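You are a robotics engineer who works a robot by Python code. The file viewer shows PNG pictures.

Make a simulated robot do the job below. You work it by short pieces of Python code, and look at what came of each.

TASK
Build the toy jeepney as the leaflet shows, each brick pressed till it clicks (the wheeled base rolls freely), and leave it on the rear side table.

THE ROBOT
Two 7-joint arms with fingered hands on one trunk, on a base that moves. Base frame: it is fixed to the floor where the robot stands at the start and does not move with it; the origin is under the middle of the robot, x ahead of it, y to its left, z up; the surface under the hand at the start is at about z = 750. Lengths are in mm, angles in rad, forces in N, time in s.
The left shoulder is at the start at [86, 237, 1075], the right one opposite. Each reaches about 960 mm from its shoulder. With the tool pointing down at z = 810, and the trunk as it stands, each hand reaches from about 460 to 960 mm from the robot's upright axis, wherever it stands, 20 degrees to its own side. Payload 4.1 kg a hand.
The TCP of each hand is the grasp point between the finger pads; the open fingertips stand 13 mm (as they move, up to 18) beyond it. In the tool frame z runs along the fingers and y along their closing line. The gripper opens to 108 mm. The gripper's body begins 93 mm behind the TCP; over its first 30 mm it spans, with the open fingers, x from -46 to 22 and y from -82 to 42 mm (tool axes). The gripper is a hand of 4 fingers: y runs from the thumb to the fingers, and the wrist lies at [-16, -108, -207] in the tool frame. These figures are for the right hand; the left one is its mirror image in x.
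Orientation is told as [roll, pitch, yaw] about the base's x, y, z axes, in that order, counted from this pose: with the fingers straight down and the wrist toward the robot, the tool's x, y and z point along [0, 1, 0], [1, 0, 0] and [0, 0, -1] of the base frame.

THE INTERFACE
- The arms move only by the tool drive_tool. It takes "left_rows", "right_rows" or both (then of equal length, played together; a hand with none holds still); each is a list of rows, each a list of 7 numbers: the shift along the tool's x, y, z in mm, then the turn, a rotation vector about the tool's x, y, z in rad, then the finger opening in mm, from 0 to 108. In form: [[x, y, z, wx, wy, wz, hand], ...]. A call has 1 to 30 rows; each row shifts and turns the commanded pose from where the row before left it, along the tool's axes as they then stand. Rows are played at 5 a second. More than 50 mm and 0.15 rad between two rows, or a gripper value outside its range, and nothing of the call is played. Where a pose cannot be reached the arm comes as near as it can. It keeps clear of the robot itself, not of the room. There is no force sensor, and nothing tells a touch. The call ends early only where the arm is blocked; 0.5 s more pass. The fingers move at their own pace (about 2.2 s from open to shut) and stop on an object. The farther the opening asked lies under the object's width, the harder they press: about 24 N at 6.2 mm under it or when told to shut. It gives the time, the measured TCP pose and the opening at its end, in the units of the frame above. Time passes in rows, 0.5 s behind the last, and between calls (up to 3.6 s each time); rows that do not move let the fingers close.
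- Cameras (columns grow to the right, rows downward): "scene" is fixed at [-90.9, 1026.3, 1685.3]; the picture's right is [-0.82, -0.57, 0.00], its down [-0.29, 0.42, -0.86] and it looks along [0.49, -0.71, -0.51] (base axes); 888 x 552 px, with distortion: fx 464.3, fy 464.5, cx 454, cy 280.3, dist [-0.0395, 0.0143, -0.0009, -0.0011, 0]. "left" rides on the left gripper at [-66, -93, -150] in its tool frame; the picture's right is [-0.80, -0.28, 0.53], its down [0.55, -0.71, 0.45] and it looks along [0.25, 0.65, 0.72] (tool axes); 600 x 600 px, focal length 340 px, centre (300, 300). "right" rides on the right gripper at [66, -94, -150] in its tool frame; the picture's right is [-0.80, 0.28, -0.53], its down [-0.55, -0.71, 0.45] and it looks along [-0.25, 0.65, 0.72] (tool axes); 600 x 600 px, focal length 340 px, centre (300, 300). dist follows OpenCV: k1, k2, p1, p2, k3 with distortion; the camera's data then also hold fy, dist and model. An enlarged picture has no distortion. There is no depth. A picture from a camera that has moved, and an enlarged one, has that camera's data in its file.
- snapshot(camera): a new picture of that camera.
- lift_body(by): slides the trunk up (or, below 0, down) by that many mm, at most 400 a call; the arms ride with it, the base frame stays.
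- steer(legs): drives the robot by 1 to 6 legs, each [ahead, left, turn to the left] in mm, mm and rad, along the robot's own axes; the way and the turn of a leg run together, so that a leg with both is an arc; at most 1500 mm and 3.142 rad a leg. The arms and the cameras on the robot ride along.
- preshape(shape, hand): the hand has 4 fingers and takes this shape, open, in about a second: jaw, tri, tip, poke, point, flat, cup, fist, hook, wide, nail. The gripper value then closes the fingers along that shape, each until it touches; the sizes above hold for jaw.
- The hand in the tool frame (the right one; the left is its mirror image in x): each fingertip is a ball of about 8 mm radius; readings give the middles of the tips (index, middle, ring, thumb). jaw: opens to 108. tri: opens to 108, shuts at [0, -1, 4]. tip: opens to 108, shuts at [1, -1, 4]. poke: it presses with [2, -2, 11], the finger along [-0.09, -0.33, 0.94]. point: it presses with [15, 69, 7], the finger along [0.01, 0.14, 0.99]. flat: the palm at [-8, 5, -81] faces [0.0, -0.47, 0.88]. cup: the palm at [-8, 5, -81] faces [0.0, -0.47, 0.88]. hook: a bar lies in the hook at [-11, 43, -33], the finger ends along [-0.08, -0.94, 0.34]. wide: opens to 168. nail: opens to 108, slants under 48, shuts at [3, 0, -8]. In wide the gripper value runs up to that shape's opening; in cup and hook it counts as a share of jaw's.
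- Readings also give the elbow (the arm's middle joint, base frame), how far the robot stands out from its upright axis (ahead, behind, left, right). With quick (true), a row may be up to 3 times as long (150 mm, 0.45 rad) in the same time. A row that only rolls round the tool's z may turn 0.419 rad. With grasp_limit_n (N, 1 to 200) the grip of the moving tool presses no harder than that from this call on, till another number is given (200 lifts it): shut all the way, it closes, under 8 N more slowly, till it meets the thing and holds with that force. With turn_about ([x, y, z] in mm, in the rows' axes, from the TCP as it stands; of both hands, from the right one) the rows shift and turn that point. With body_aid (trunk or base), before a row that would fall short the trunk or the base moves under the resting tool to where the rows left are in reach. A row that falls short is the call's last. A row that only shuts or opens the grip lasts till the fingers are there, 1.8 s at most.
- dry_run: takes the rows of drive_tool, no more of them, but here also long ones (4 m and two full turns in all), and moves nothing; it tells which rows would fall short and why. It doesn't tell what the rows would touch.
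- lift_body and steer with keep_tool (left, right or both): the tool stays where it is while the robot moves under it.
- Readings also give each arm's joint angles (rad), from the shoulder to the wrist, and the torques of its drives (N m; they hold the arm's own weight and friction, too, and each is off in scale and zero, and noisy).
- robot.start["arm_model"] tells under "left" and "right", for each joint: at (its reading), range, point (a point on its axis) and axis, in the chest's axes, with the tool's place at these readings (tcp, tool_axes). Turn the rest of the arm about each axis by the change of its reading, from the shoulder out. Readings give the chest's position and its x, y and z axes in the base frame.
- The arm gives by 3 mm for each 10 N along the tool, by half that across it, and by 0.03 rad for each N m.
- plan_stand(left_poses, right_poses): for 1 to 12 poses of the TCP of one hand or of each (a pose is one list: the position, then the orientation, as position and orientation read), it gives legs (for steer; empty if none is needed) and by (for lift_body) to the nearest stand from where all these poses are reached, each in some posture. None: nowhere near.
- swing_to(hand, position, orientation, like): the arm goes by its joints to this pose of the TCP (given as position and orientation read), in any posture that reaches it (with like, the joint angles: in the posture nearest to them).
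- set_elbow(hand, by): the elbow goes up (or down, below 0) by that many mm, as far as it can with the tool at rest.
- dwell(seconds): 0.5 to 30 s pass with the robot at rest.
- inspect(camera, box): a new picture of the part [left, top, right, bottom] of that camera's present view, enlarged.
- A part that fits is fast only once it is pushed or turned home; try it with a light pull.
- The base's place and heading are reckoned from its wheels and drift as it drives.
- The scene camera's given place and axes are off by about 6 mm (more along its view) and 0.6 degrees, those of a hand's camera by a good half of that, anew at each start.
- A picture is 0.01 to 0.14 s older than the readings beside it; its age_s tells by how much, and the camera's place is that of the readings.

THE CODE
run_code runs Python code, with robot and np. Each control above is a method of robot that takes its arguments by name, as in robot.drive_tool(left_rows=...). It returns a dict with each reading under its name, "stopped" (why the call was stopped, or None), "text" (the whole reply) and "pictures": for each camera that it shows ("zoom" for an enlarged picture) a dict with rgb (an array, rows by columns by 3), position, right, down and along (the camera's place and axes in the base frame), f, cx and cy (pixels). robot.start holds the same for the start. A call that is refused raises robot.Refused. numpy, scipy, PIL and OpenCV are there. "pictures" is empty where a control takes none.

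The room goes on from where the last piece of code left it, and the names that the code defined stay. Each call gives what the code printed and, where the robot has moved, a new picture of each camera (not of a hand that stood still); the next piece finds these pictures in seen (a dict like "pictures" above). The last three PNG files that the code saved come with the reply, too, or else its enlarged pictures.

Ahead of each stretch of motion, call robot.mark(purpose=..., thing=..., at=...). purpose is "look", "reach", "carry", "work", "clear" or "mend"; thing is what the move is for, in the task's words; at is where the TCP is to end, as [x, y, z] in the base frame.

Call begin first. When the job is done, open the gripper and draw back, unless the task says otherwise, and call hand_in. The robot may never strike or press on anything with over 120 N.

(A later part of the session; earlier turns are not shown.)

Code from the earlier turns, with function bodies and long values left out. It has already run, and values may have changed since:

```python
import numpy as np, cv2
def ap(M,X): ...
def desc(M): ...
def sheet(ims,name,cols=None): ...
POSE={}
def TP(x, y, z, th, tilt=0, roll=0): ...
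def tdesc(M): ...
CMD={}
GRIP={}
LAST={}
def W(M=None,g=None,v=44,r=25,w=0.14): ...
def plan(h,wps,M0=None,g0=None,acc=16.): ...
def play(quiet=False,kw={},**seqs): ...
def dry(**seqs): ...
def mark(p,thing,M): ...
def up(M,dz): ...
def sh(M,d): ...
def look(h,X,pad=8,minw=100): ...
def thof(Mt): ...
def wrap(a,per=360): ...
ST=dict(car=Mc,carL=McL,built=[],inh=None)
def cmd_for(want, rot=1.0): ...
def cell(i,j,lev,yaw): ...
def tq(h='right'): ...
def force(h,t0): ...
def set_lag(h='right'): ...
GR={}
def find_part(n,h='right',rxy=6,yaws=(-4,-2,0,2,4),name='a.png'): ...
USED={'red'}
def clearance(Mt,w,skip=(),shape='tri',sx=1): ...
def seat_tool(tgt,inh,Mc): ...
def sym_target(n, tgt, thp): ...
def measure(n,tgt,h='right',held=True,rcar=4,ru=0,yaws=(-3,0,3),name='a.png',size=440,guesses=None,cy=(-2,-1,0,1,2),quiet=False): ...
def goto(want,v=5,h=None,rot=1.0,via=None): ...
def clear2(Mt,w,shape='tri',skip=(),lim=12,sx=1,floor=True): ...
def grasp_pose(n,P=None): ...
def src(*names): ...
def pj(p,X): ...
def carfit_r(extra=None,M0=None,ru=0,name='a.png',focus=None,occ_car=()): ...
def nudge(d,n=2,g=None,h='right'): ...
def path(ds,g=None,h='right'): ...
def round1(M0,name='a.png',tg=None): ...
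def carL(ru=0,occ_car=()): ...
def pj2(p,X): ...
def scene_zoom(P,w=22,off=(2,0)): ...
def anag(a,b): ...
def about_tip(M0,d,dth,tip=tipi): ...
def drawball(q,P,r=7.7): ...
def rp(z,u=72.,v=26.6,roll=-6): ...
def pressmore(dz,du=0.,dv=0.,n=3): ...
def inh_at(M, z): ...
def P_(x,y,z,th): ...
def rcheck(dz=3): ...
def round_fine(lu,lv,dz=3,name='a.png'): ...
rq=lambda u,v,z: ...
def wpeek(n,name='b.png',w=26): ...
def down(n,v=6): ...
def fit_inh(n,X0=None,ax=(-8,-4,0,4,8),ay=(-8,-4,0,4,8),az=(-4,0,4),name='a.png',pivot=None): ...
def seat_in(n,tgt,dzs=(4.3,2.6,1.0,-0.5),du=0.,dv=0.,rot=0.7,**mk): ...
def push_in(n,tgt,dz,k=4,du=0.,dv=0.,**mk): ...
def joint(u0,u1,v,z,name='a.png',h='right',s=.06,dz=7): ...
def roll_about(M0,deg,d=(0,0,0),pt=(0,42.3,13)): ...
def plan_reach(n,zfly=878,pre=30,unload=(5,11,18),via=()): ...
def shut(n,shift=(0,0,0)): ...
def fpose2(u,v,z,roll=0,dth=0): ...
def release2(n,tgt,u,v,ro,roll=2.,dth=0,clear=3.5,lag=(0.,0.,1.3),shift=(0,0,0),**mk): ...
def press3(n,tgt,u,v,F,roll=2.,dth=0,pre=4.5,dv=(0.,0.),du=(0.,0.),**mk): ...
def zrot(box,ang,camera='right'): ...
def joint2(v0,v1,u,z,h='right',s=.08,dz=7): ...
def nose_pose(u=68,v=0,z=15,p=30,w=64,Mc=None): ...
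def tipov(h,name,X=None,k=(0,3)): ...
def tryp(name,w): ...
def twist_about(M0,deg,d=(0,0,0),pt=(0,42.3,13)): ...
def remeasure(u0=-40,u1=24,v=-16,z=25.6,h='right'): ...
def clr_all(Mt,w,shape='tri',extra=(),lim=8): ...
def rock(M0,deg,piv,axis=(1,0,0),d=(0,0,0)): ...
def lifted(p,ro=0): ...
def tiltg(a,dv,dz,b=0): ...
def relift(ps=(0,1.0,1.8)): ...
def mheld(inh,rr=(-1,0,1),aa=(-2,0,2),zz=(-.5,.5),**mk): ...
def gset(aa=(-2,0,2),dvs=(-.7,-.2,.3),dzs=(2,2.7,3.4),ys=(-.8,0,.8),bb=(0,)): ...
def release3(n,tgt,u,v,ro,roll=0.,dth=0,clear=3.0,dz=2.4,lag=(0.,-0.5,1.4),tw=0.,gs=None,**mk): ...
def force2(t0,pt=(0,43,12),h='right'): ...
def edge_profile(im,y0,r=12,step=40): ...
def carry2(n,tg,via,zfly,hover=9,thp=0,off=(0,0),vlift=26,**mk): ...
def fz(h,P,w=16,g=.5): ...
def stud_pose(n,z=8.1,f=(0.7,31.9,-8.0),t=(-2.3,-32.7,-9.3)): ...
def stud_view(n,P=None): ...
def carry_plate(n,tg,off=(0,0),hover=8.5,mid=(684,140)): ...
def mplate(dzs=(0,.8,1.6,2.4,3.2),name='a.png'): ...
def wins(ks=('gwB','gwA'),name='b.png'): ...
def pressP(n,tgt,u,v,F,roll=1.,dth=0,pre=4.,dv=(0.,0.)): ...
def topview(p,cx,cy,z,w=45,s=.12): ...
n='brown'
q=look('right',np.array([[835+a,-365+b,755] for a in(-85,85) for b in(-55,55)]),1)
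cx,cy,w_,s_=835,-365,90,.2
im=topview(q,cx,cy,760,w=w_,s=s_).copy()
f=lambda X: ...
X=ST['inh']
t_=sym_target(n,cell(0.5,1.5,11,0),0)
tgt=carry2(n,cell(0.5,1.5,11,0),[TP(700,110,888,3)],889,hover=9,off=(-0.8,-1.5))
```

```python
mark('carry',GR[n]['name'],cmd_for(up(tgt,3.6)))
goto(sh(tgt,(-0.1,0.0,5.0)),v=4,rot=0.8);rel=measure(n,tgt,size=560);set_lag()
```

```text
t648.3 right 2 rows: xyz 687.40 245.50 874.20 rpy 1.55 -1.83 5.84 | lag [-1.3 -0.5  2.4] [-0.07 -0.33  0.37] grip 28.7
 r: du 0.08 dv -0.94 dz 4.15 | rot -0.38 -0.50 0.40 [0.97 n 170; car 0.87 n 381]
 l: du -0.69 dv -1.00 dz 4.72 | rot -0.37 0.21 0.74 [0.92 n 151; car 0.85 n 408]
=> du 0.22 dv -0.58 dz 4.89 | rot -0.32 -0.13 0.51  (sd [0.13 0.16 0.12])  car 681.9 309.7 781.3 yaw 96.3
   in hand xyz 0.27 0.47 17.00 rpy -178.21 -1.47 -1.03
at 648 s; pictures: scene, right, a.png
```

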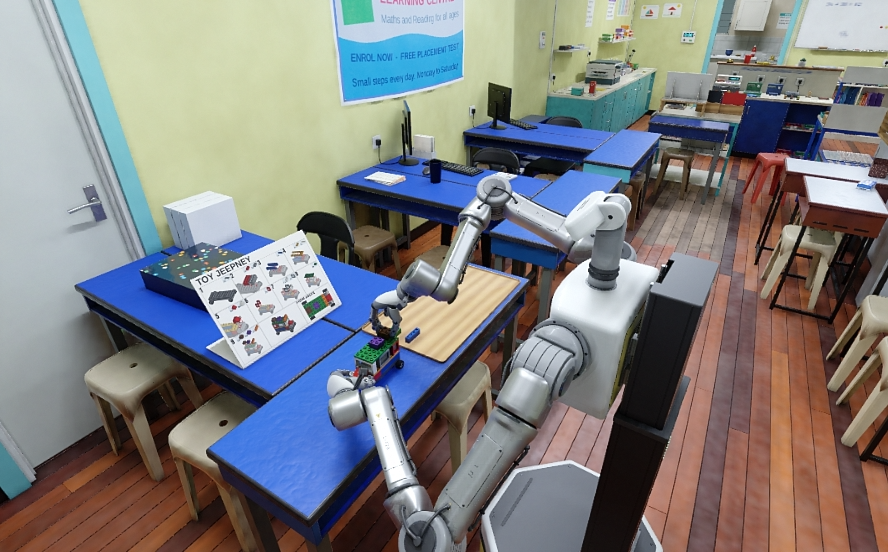

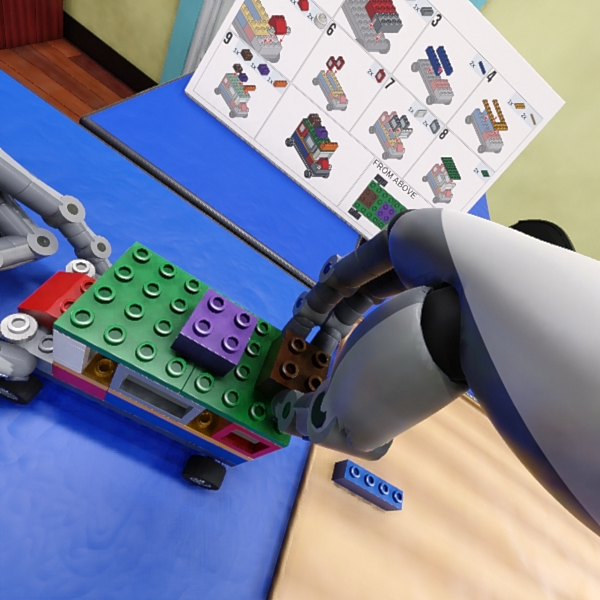

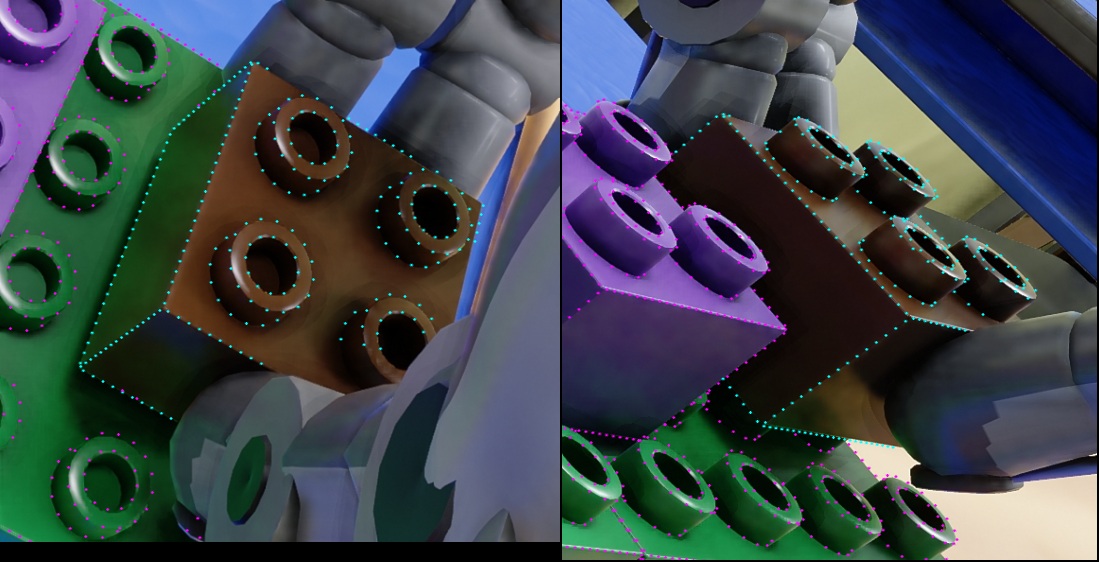

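```python
M0=CMD['right'];g=GRIP['right'];mark('work',GR[n]['name'],up(M0,-5));ST['t0']=tq().copy();pt=(0,0,17)
S=[(twist_about(M0,a,d,pt),g) for a,d in((-.3,(-.15,.45,-.3)),(-.5,(-.25,.65,-1.1)),(-.5,(-.25,.65,-2.3)),(-.5,(-.25,.65,-3.6)),(-.5,(-.25,.65,-4.8)))]
play(right=S);print(force('right',ST['t0']));rel=measure(n,tgt,size=560,name='b.png');e=ST['err']
if abs(e[0])<.5 and abs(e[1])<.5 and e[2]<3.5:
    rel=release3(n,tgt,-63.3,3.0,42,roll=1.0,dz=3.1,clear=2.5,gs=gset(aa=(-3,0,3),dvs=(0,),dzs=(2.4,3.1),ys=(-.5,.5),bb=(-2,0,2)))
```

```text
t649.9 right 5 rows: xyz 686.60 244.10 871.00 rpy 1.49 -1.83 5.27 | lag [-1.4 -1.6  4. ] [-0.13 -0.33  0.3 ] grip 28.7
[-2.3 -0.1  6.2]
 r: du -0.32 dv -0.25 dz 2.52 | rot -0.57 -0.68 -0.27 [0.98 n 177; car 0.85 n 369]
 l: du -0.82 dv -0.37 dz 2.96 | rot -0.65 -0.35 0.32 [0.94 n 158; car 0.86 n 408]
=> du -0.19 dv 0.07 dz 3.10 | rot -0.48 -0.46 -0.19  (sd [0.13 0.15 0.12])  car 680.0 308.9 781.4 yaw 96.4
   in hand xyz 0.16 0.02 16.44 rpy -178.36 -1.12 -0.82
t653.2 right 11 rows: xyz 638.30 241.60 896.00 rpy 0.97 -0.17 6.47 | lag [-3.8  0.3  3. ] [-0.01 -0.17  0.07] grip 68.5
 r: du -0.43 dv -0.59 dz 2.01 | rot -0.68 -0.43 -0.34 [0.97 n 196; car 0.76 n 411]
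 l: du -1.37 dv -0.57 dz 2.73 | rot -0.57 -0.35 0.21 [0.91 n 204; car 0.84 n 410]
=> du -0.14 dv -0.05 dz 3.01 | rot -0.70 -0.40 -0.07  (sd [0.11 0.12 0.11])  car 679.8 308.3 781.1 yaw 96.4
   tips [[-53.4, 5.1, 110.8], [-72.3, 5.7, 110.7], [-68.6, 90.4, 109.7]]
at 653 s; pictures: scene, right, b.png, a.png
```

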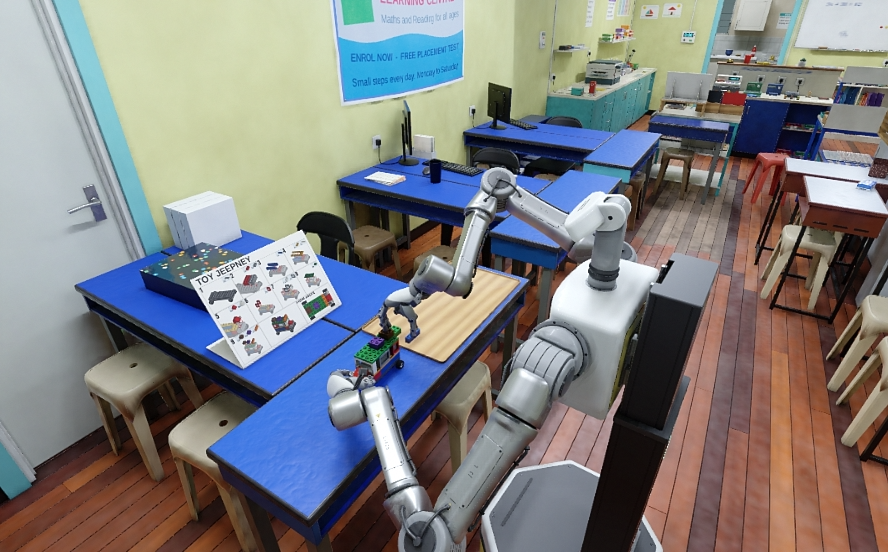

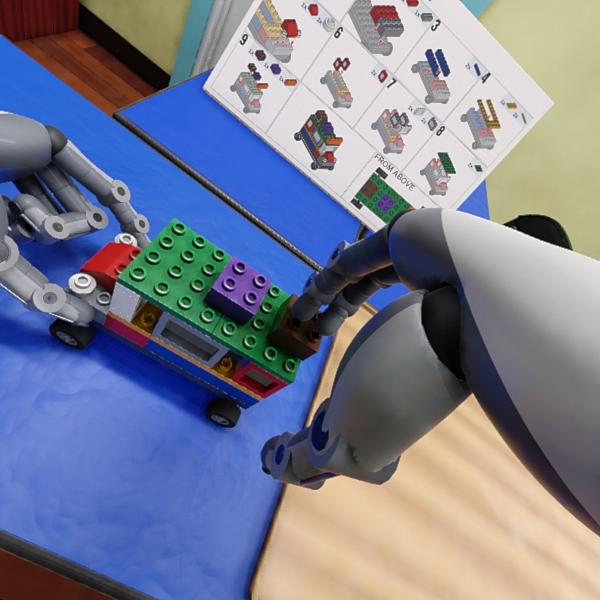

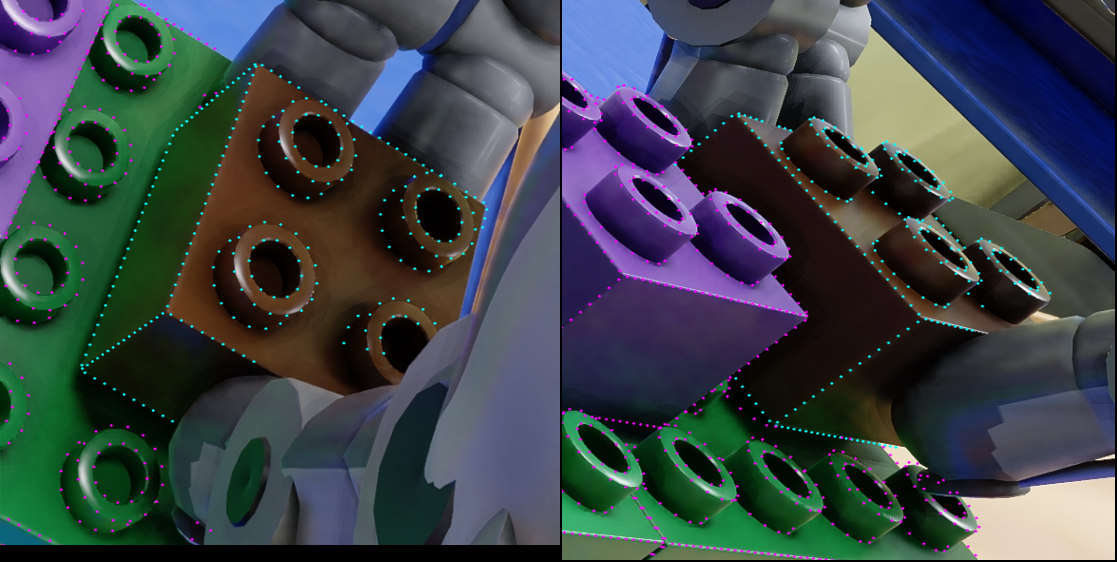

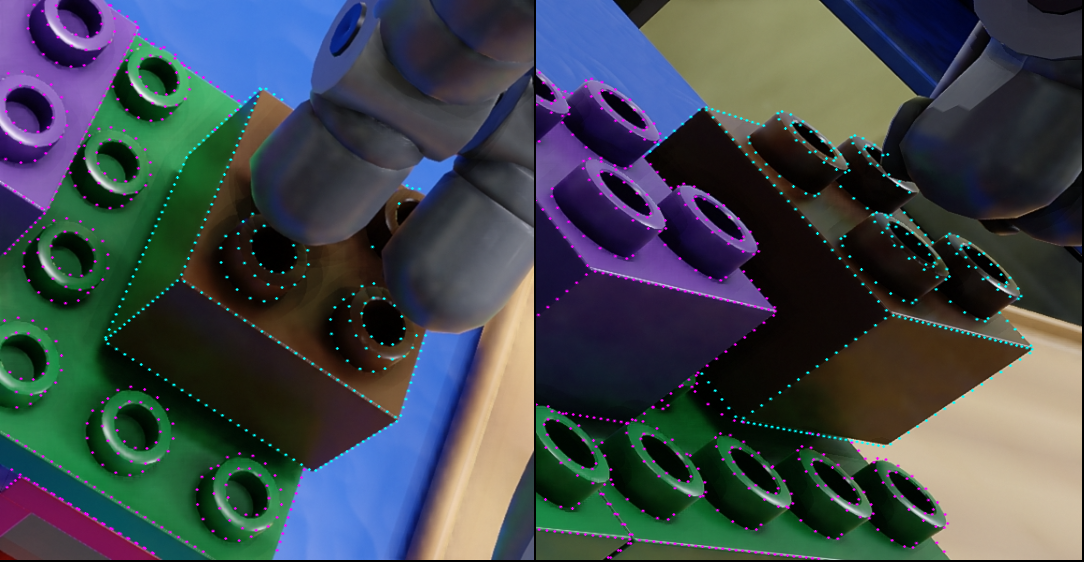

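```python
pressP(n,tgt,-63.3,3.3,30,roll=0.8,dv=(0,1.2),pre=4.0);rel=mplate()
a=joint2(-20,20,-48,70.4,h='right');a2,_=joint(-84,-44,16,70.4);a3,_=joint(-84,-44,16,70.4,h='left');sheet([a2,a3],'b.png',cols=1);print(desc(ST['car']),desc(ST['carL']))
```

```text
t655.3 right 8 rows: xyz 641.10 241.20 885.70 rpy 0.52 -2.41 6.59 | lag [-1.4 -0.1 15.1] [-0.01 -2.42  0.19] grip 69.4
   force [-2.3  3.7 29.9] [-3.2  3.  28.4]
 r: du -0.32 dv -0.94 dz -1.09 | rot -0.36 0.04 -0.09 [0.93 n 136; car 0.83 n 474]
 l: du -1.07 dv -0.46 dz -0.44 | rot -0.15 0.14 0.35 [0.91 n 147; car 0.86 n 412]
=> du 0.07 dv -0.04 dz -0.18 | rot -0.07 -0.07 0.15  (sd [0.14 0.14 0.13])  car 679.6 310.3 782.2 yaw 96.5
   tips [[-52.8, 1.2, 102.2], [-73.1, 2.6, 103.1], [-68.5, 87.2, 98.1]]
xyz 679.58 310.32 782.16 rpy 0.37 -0.14 96.51 xyz 682.86 310.83 780.40 rpy -0.39 -0.51 96.26
at 656 s; pictures: scene, right, a.png, b.png
```

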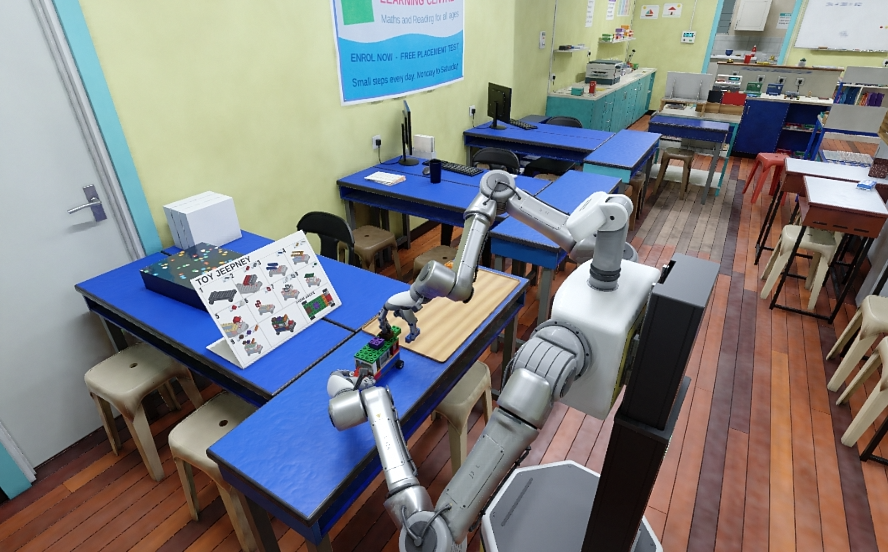

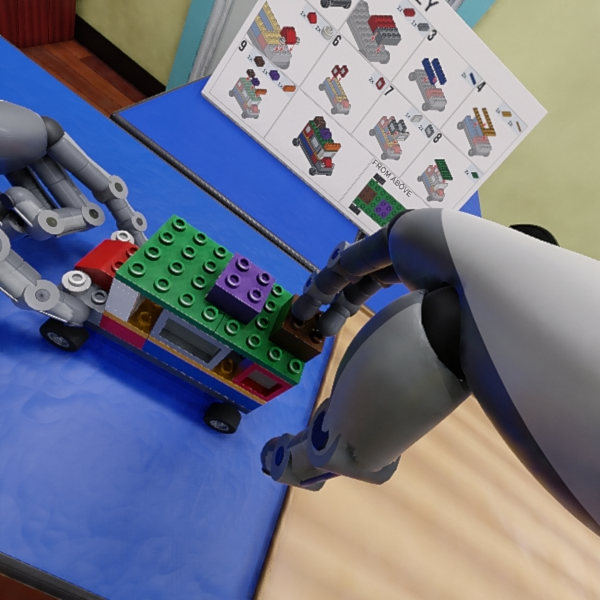

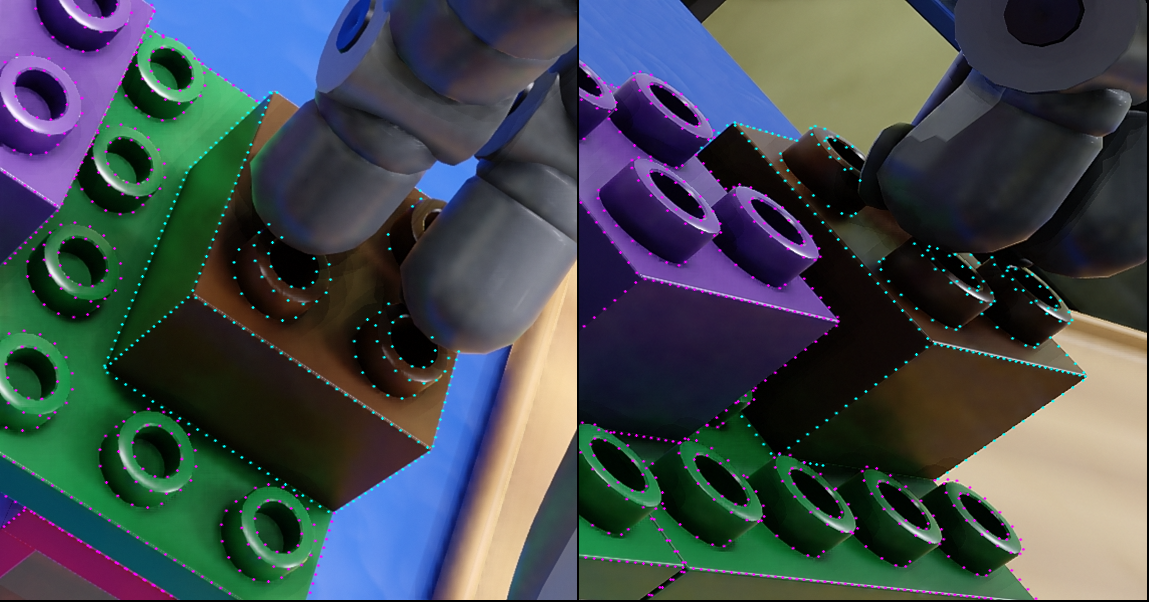

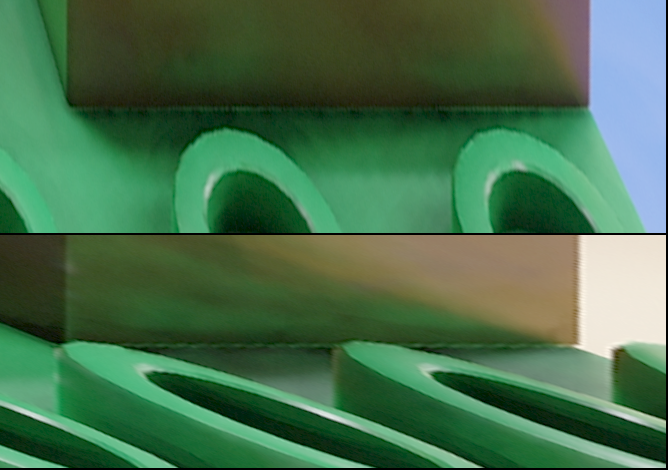

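```python
print(n, [b[0] for b in ST['built']])
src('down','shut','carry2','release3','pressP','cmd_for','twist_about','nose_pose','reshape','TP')
print({k:np.round(POSE[k][:3,3],1).tolist() for k in POSE if k not in USED})
print(desc(CMD['right']),GRIP)
```

```text
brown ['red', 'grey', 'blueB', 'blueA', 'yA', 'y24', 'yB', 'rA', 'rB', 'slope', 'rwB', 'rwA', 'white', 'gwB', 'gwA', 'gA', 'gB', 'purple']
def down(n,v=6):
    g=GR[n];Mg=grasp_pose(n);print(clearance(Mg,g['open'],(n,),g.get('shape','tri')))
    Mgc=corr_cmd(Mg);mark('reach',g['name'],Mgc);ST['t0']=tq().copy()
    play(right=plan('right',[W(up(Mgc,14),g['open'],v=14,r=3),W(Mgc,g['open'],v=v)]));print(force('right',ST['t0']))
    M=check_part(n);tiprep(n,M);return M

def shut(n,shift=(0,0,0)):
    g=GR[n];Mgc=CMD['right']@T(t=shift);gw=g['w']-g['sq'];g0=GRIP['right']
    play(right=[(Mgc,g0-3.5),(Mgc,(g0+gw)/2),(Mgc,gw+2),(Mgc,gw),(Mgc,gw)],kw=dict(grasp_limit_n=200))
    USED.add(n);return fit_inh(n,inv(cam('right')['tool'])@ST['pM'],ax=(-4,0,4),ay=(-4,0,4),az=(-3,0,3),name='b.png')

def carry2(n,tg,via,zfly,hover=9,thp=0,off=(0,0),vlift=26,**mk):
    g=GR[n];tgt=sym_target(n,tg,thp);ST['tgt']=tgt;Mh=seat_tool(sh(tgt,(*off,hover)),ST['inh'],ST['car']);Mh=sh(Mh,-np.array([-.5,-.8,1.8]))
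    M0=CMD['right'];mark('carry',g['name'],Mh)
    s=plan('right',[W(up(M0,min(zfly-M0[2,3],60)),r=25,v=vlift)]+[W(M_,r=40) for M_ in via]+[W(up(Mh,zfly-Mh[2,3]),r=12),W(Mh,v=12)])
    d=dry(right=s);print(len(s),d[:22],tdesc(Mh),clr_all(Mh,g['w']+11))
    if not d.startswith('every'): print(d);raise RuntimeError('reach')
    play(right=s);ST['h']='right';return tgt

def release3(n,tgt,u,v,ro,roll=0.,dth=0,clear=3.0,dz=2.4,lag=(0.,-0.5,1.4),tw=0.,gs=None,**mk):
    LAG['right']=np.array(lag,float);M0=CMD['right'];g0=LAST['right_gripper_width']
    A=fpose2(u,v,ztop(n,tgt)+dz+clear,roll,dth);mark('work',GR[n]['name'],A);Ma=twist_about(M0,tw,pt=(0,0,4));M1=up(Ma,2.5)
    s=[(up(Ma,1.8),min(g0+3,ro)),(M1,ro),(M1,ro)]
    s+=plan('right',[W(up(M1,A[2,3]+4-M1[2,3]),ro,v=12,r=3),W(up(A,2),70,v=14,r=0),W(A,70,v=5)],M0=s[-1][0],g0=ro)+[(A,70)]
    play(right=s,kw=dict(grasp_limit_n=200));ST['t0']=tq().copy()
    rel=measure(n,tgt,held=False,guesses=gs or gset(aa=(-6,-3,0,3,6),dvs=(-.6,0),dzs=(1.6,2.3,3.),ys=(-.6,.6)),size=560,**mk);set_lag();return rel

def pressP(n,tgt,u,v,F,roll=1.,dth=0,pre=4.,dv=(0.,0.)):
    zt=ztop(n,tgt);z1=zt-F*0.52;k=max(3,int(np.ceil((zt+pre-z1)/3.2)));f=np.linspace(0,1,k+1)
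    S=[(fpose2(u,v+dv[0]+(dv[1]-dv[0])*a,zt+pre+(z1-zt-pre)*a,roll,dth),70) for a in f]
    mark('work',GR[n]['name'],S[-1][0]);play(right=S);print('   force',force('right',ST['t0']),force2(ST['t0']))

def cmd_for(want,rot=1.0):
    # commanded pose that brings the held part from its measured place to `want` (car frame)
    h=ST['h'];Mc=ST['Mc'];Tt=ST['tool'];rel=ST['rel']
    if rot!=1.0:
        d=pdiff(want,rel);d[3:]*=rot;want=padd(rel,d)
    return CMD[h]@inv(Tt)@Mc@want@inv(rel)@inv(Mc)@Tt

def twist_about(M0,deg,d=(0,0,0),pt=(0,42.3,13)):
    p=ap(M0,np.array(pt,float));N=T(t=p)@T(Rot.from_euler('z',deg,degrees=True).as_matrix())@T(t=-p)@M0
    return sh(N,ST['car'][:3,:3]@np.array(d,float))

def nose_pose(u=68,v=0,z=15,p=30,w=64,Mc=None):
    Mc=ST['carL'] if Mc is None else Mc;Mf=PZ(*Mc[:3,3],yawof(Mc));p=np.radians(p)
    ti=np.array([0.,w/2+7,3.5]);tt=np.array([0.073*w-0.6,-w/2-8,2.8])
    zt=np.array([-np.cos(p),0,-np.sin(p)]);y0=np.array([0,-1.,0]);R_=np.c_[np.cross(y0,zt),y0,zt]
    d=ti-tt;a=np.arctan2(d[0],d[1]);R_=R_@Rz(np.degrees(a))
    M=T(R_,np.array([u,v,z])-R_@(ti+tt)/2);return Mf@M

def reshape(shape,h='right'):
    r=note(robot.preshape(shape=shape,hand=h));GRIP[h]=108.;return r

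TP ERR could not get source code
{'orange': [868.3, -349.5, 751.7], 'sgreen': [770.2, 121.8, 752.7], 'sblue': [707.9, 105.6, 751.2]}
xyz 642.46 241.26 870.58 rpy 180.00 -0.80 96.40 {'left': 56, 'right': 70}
at 656 s; pictures: none, as the robot has not moved
```

```python
ST['built'].append((n,tgt.copy()))
n='orange'
GR['orange']=dict(name='orange 1x4 brick',th=108,z=18.0,w=15.6,open=27,sq=6.5,shape='tri',off=(0.3,0.3))
print({k:GR[k] for k in ('blueA','yA','rA','purple') if k in GR})
Mg=grasp_pose(n);print(tdesc(Mg),clearance(Mg,27,(n,),'tri'),clear2(Mg,27,skip=(n,)))
M0=CMD['right']
s1=[(sh(M0,ST['car'][:3,:3]@np.array([0,dv,z])),70) for dv,z in((0,4),(0,8),(-.3,12),(-.6,17),(-.8,24))]
Mpre=up(Mg,30)
w=[W(up(s1[-1][0],12),70,v=20,r=8),W(TP(700,120,905,35),60,r=40),W(TP(800,-200,885,85),40,r=40),W(up(Mpre,40),27,r=25),W(Mpre,27,v=20)]
s=s1+plan('right',w,M0=s1[-1][0],g0=70)
print(len(s),dry(right=s))
print(dry(right=s[:5]+[(Mg,27)]))
for M_,g_ in s: print(tdesc(M_),round(g_))
```

```text
{'blueA': {'name': 'blue 1x6 brick', 'th': 14, 'z': 19.5, 'w': 15.6, 'open': 26, 'sq': 7}, 'yA': {'name': 'yellow 1x6 plate', 'th': 90, 'z': 7.2, 'w': 15.6, 'open': 24, 'shape': 'tri', 'off': (0, -1.0)}, 'rA': {'name': 'white round plate', 'th': 10, 'z': 5.0, 'w': 15.6, 'open': 17.5, 'shape': 'nail', 'off': (0.8, 0.4)}, 'purple': {'name': 'purple 2x2 brick', 'th': 20, 'z': 18.3, 'w': 31.6, 'open': 39, 'sq': 7, 'shape': 'tri', 'off': (0.3, 0.3)}}
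xyz 867.93 -349.34 769.69 rpy 0.00 0.00 108.16 [] {'floor-index': 5.9, 'floor-middle': 5.9, 'floor-thumb': 6.0}
24 right hand would fall short: row 20, 21, 22 (row 20: the arm is stretched; short by 30.0 mm and 0.07 rad; no clear posture reaches the last pose from here; it does with the base 200.0 mm ahead and 0.0 to the left; with body_aid the robot looks for a place from which the rows are in reach)
right fingertips at the last pose, as now bent (base frame): [[845.0, -311.0, 797.0], [864.0, -306.0, 798.0], [896.0, -347.0, 861.0], [886.0, -388.0, 798.0]]
right hand would fall short: row 6 (row 6: the arm is stretched; short by 96.0 mm and 0.262 rad; no clear posture reaches the last pose from here; it does with the base 200.0 mm ahead and 0.0 to the left; with body_aid the robot looks for a place from which the rows are in reach)
right fingertips at the last pose, as now bent (base frame): [[845.0, -312.0, 767.0], [864.0, -306.0, 768.0], [896.0, -347.0, 831.0], [886.0, -389.0, 768.0]]
xyz 642.49 241.25 874.58 rpy 0.80 0.00 6.40 70
xyz 642.51 241.25 878.58 rpy 0.80 0.00 6.40 70
xyz 642.84 241.27 882.58 rpy 0.80 0.00 6.40 70
xyz 643.17 241.30 887.57 rpy 0.80 0.00 6.40 70
xyz 643.41 241.31 894.57 rpy 0.80 0.00 6.40 70
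xyz 644.35 239.31 904.74 rpy 0.79 -0.00 6.87 70
xyz 654.46 217.62 906.27 rpy 0.65 -0.03 11.98 68
xyz 669.68 185.00 905.84 rpy 0.43 -0.05 19.67 65
xyz 685.47 151.09 905.39 rpy 0.20 -0.04 27.65 63
xyz 701.25 112.97 904.26 rpy 0.04 -0.01 35.61 60
xyz 715.15 71.52 901.97 rpy 0.01 -0.00 42.57 57
xyz 728.19 29.80 899.36 rpy 0.01 -0.00 49.09 54
xyz 741.22 -11.91 896.76 rpy 0.01 -0.01 55.61 52
xyz 754.26 -53.63 894.15 rpy 0.01 -0.01 62.13 49
xyz 767.30 -95.35 891.54 rpy 0.01 -0.01 68.65 47
xyz 780.33 -137.06 888.93 rpy 0.01 -0.00 75.17 44
xyz 793.58 -178.68 885.91 rpy 0.00 -0.00 81.67 41
xyz 808.93 -219.02 878.76 rpy 0.00 -0.00 87.95 38
xyz 826.22 -257.63 867.51 rpy 0.00 -0.00 93.94 35
xyz 843.69 -296.05 855.86 rpy 0.00 -0.00 99.89 32
xyz 859.49 -330.79 845.18 rpy 0.00 -0.00 105.28 29
xyz 867.63 -348.68 826.22 rpy 0.00 -0.00 108.05 27
xyz 867.93 -349.34 807.73 rpy 0.00 0.00 108.16 27
xyz 867.93 -349.34 799.69 rpy 0.00 0.00 108.16 27
at 656 s; pictures: scene
```

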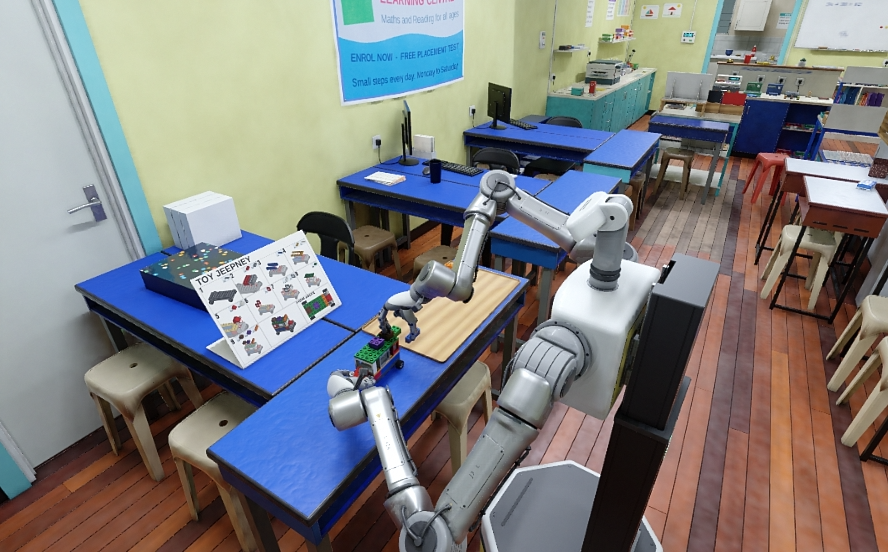

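```python
GR['orange']['th']=-72
Mg=grasp_pose(n);print(tdesc(Mg),clearance(Mg,27,(n,),'tri'))
Mpre=up(Mg,30)
w=[W(up(s1[-1][0],12),70,v=20,r=8),W(TP(700,120,905,-5),60,r=40),W(TP(800,-200,885,-50),40,r=40),W(up(Mpre,40),27,r=25),W(Mpre,27,v=20)]
s=s1+plan('right',w,M0=s1[-1][0],g0=70)
print(len(s),dry(right=s+[(Mg,27)]))
print({k:LAST[k] for k in LAST if k not in('pictures','text') and ('stand' in k or 'base' in k or 'chest' in k or 'joint' in k or 'elbow' in k or 'trunk' in k or 'body' in k)})
print([k for k in LAST])
print([ (j['range']) for j in robot.start['arm_model']['right']['joints']] if 'joints' in robot.start['arm_model']['right'] else robot.start['arm_model']['right'])
```

```text
xyz 868.69 -349.72 769.69 rpy 0.00 0.00 -71.84 []
24 every row is in reach
right fingertips at the last pose, as now bent (base frame): [[892.0, -387.0, 767.0], [873.0, -393.0, 768.0], [841.0, -352.0, 831.0], [851.0, -310.0, 768.0]]
{'left_joint angles': [0.089, 0.89, -0.175, 2.126, 1.119, -0.726, 1.073], 'left_joint torques': [12.5, 9.47, 7.35, 5.61, -0.5, 1.03, 0.58], 'left_elbow': [215.3, 641.9, 828.6], 'right_joint angles': [1.918, 0.449, -1.761, 2.042, 1.011, -1.241, 2.075], 'right_joint torques': [8.29, 2.07, -0.35, 1.17, 3.38, 1.53, -0.15], 'right_elbow': [540.9, -107.7, 1221.0], "right joints allow a turn about the tool's z of": [1.571, -1.222], 'trunk travel left (down, up)': [-575.0, 365.0], 'stands out': [642.0, 289.0, 619.0, 307.0], 'chest position': [86.1, 111.6, 1067.2], 'chest axes': [[1.0, 0.001, -0.0008], [-0.001, 1.0, -0.0014], [0.0008, 0.0014, 1.0]]}
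['stopped', 'text', 'time', 'left_position', 'left_orientation', 'left_gripper_width', 'left_shape', 'left_fingertips', 'left_joint angles', 'left_joint torques', 'left_elbow', 'right_position', 'right_orientation', 'right_gripper_width', 'right_shape', 'right_fingertips', 'right_joint angles', 'right_joint torques', 'right_elbow', "right joints allow a turn about the tool's z of", 'trunk travel left (down, up)', 'robot x, y, heading', 'stands out', 'chest position', 'chest axes']
{'at': [1.30481, 1.13569, -0.66165, 1.85389, -1.91532, 1.66888, -2.25305], 'range': [[-1.15192, 2.96706], [-0.40143, 2.56563], [-2.56563, 2.56563], [0.03491, 2.51327], [-2.86234, 2.86234], [-2.00713, 2.00713], [-3.00197, 3.00197]], 'point': [[65.7, -166.0, 0.5], [86.6, -234.8, 15.9], [161.0, -322.2, 22.0], [354.7, -507.7, 51.8], [426.3, -444.0, 106.3], [484.6, -229.5, 178.7], [518.0, -229.5, 135.0]], 'axis': [[-0.0012, -0.9554, 0.2952], [-0.2591, -0.2849, -0.9229], [0.6469, -0.7607, 0.0532], [-0.4066, -0.2851, 0.868], [0.4388, 0.7724, 0.4592], [-0.617, 0.6305, -0.471], [0.6072, 0.0007, -0.7946]], 'slides': [False, False, False, False, False, False, False], 'tcp': [594.2, -213.2, -27.5], 'tool_axes': [[-0.0005, 1.0, 0.0005], [1.0, 0.0005, 0.0067], [0.0067, 0.0005, -1.0]]}
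at 656 s; pictures: scene
```

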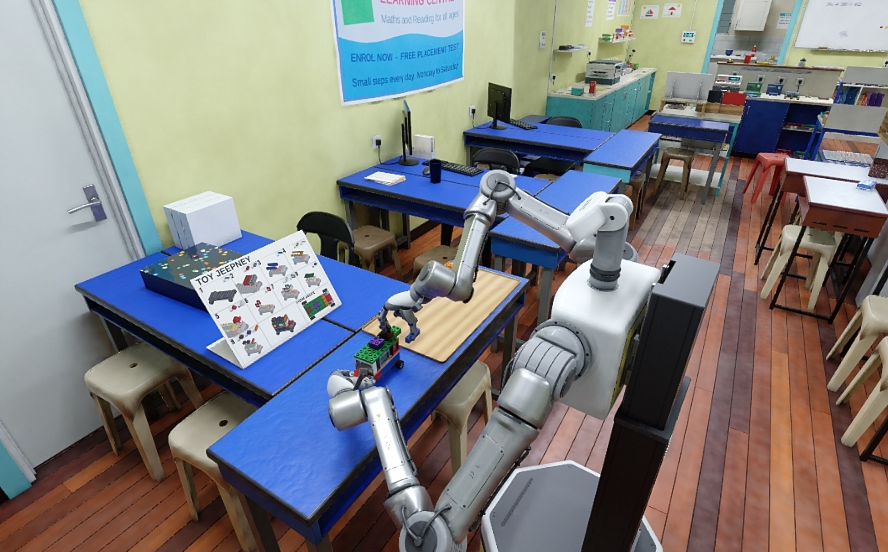

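```python
Mc=ST['car'];tg=cell(7,1.5,11,90);print(desc(tg))
p=ap(Mc,tg[:3,3]+(0,0,18+9));print(p)
seq=[(s1[-1][0],70),(TP(700,120,905,-5),60),(TP(800,-200,885,-50),40),(up(Mpre,40),27),(Mg,27),(up(Mg,60),10),(TP(800,-220,880,-25),10),(TP(730,-20,900,35),10),(TP(690,170,915,90),10),(TP(p[0],p[1],915,96.4),10),(TP(*p,96.4),10)]
print(dry(right=seq))
```

```text
xyz 40.00 0.00 70.40 rpy 0.00 0.00 90.00
[675.68700591 349.89032631 879.65744242]
every row is in reach
right fingertips at the last pose, as now bent (base frame): [[658.0, 391.0, 878.0], [678.0, 392.0, 879.0], [700.0, 345.0, 942.0], [683.0, 307.0, 879.0]]
at 656 s; pictures: scene
```

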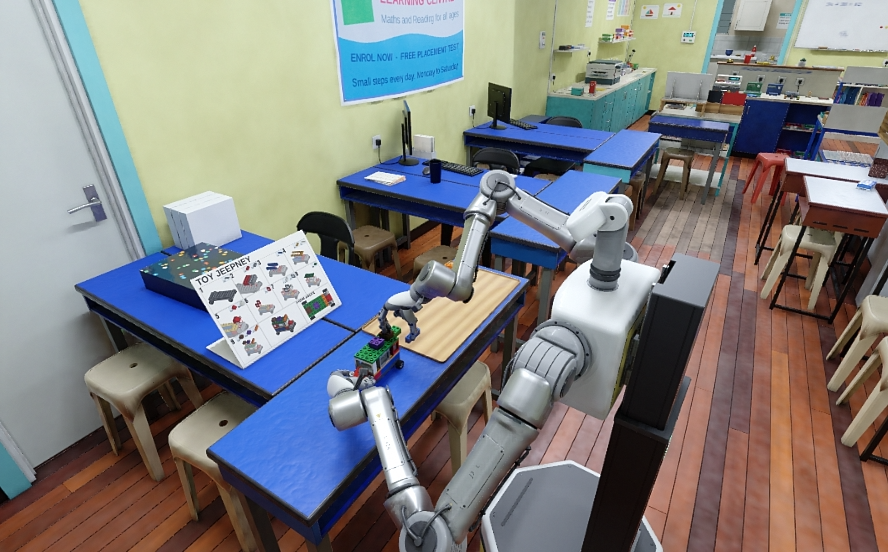

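```python
mark('clear','brown 2x2 brick',s1[-1][0]);play(right=s[:5]+s[5:6],quiet=True) if False else None
mark('reach',GR[n]['name'],Mg)
play(right=s)
find_part(n,rxy=8)
print(tdesc(grasp_pose(n)))
```

```text
t661.6 right 24 rows: xyz 868.90 -350.60 799.70 rpy 0.17 0.06 -71.51 | lag [ 0.2 -0.9  0. ] [ 0.11 -0.15  0.34] grip 28.6
orange xyz 865.83 -348.52 750.90 rpy 0.00 -0.20 17.84 inl 0.96 n 195 med 0.06 moved [-2.5  1.  -0.8]
xyz 866.21 -348.71 768.90 rpy 0.00 0.00 -72.16
at 662 s; pictures: scene, right, a.png
```

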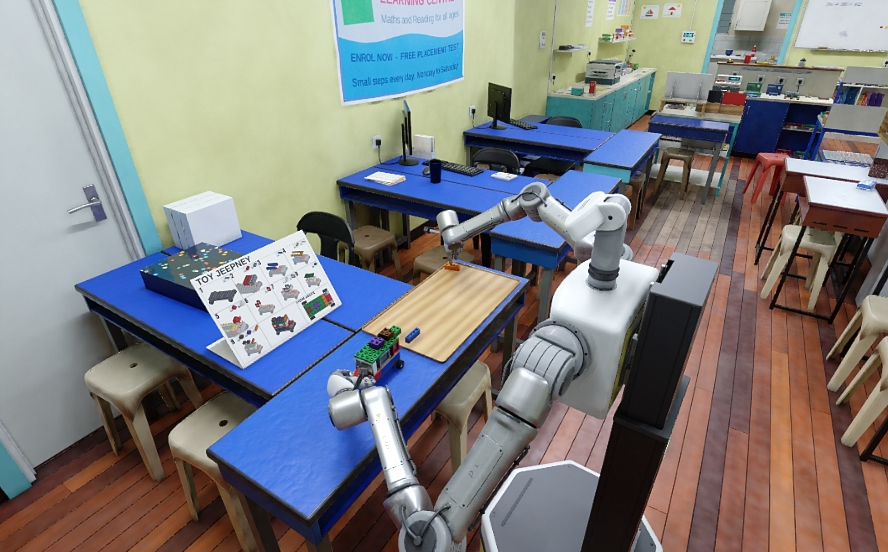

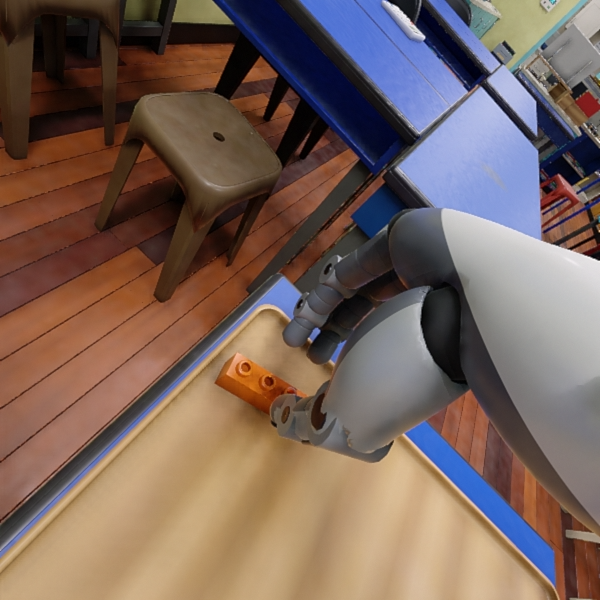

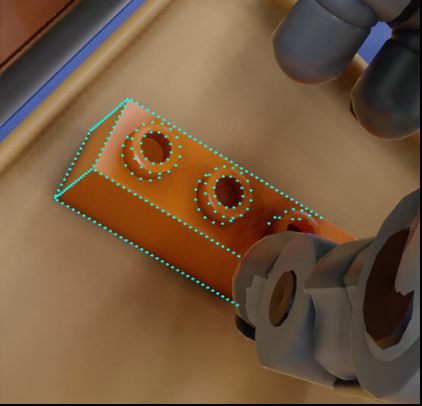

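```python
M=down(n)
```

```text
[]
t662.9 right 4 rows: xyz 866.60 -347.50 769.30 rpy 0.23 0.00 -72.02 | lag [0.1 0.7 1.3] [ 0.11 -0.43  0.42] grip 28.6
[ 0.4  0.6 -0.4]
in tool xyz -1.10 0.36 17.29 rpy 179.92 -0.04 0.16 inl 0.96 n 204 med 0.06 | z 751.9 tips [[8.4, 20.9, 4.3], [-9.8, 21.0, 4.1], [-26.8, -7.4, -59.6], [-1.2, -22.0, 3.4]]
   tips in part frame [[10.3, -20.2, 13.2], [-7.9, -20.3, 13.3], [0.7, 22.7, 14.0]] tool [[8.4, 20.9, 4.3], [-9.8, 21.0, 4.1], [-1.2, -22.0, 3.4]]
at 663 s; pictures: scene, right, a.png
```

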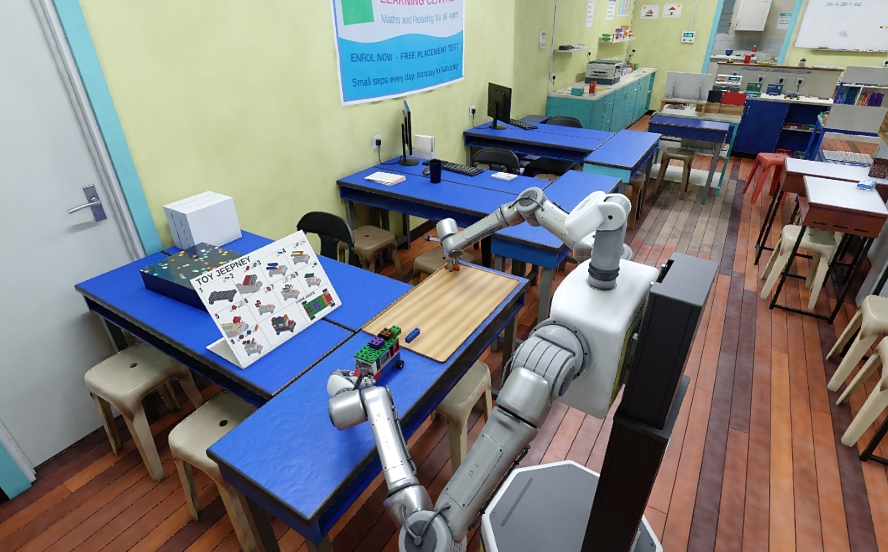

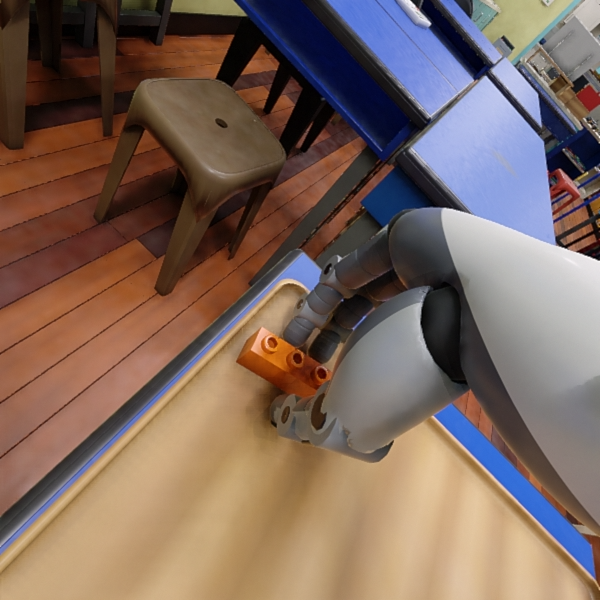

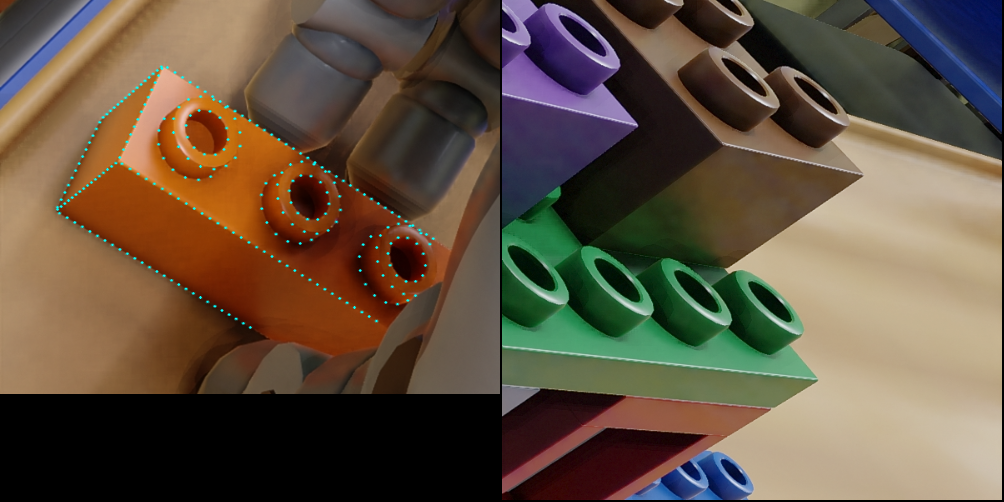

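```python
shut(n,(-0.4,0.6,0))
```

```text
t665.3 right 5 rows: xyz 868.10 -349.90 769.50 rpy 0.23 0.00 -72.02 | lag [ 1.8 -1.   1.5] [ 0.11 -0.43  0.42] grip 15.8
in tool xyz -0.99 0.23 16.48 rpy -177.08 -0.68 2.36 inl 0.98 n 164 med 0.06
   tips in part [[10.9, -12.2, 13.4], [-8.2, -13.9, 13.8], [1.3, 12.5, 14.6]]
at 665 s; pictures: scene, right, b.png
```

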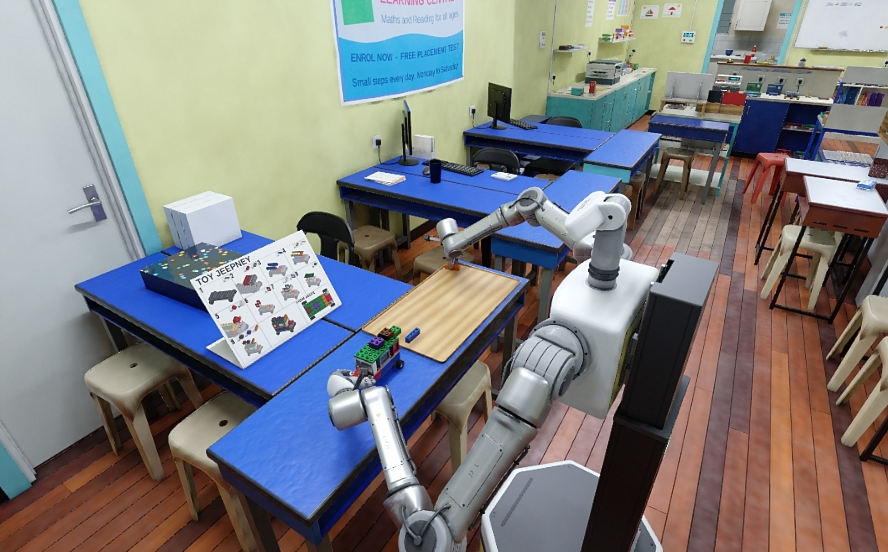

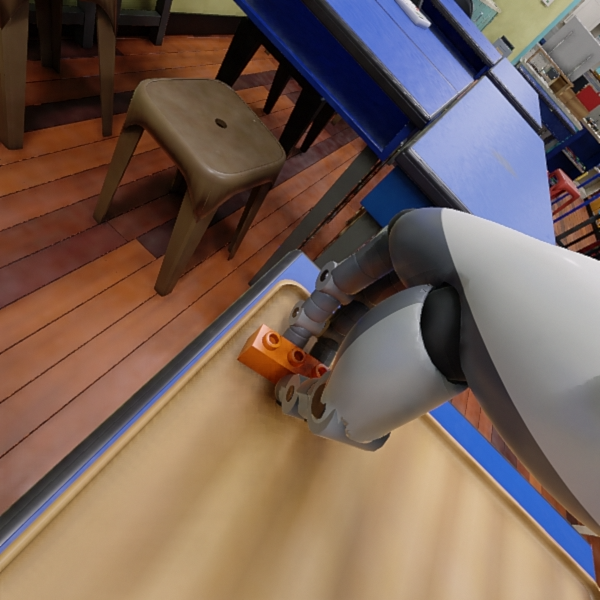

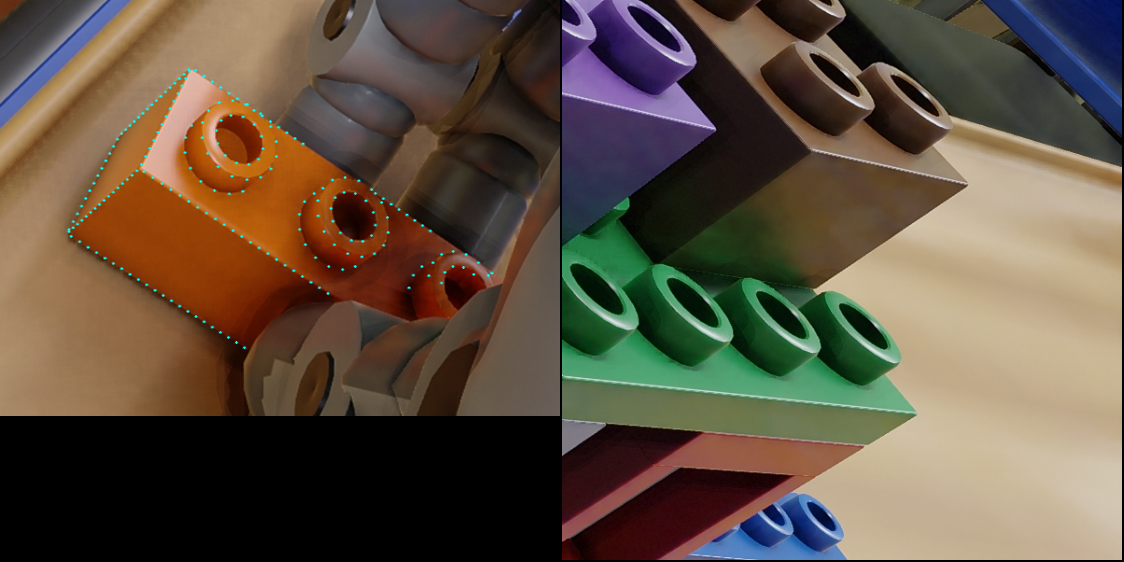

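```python
tgt=carry2(n,cell(7,1.5,11,90),[TP(800,-220,870,-25),TP(730,-20,895,35),TP(690,170,908,88)],908,hover=9,thp=90)
rel=measure(n,tgt,size=560);set_lag()
```

```text
30 every row is in reach
 xyz 674.88 349.67 876.22 rpy 0.56 -2.95 98.87 {'gB-thumb': 7.2, 'purple-thumb': 7.9}
t672.5 right 30 rows: xyz 673.00 348.40 877.70 rpy 0.57 -3.04 98.84 | lag [-1.9 -1.3  1.5] [ 0.09  0.02 -0.04] grip 15.0
 r: du 2.06 dv 3.03 dz 10.21 | rot -0.30 -0.41 0.21 [0.96 n 168; car 0.89 n 331]
 l: du 1.08 dv 2.67 dz 10.37 | rot -0.39 -0.12 0.50 [0.88 n 136; car 0.88 n 369]
=> du 1.74 dv 3.10 dz 10.68 | rot -0.32 -0.37 0.27  (sd [0.18 0.1  0.14])  car 680.8 309.8 781.6 yaw 96.3
   in hand xyz -1.17 -0.74 15.76 rpy -177.07 -1.07 2.29
at 673 s; pictures: scene, right, a.png
```

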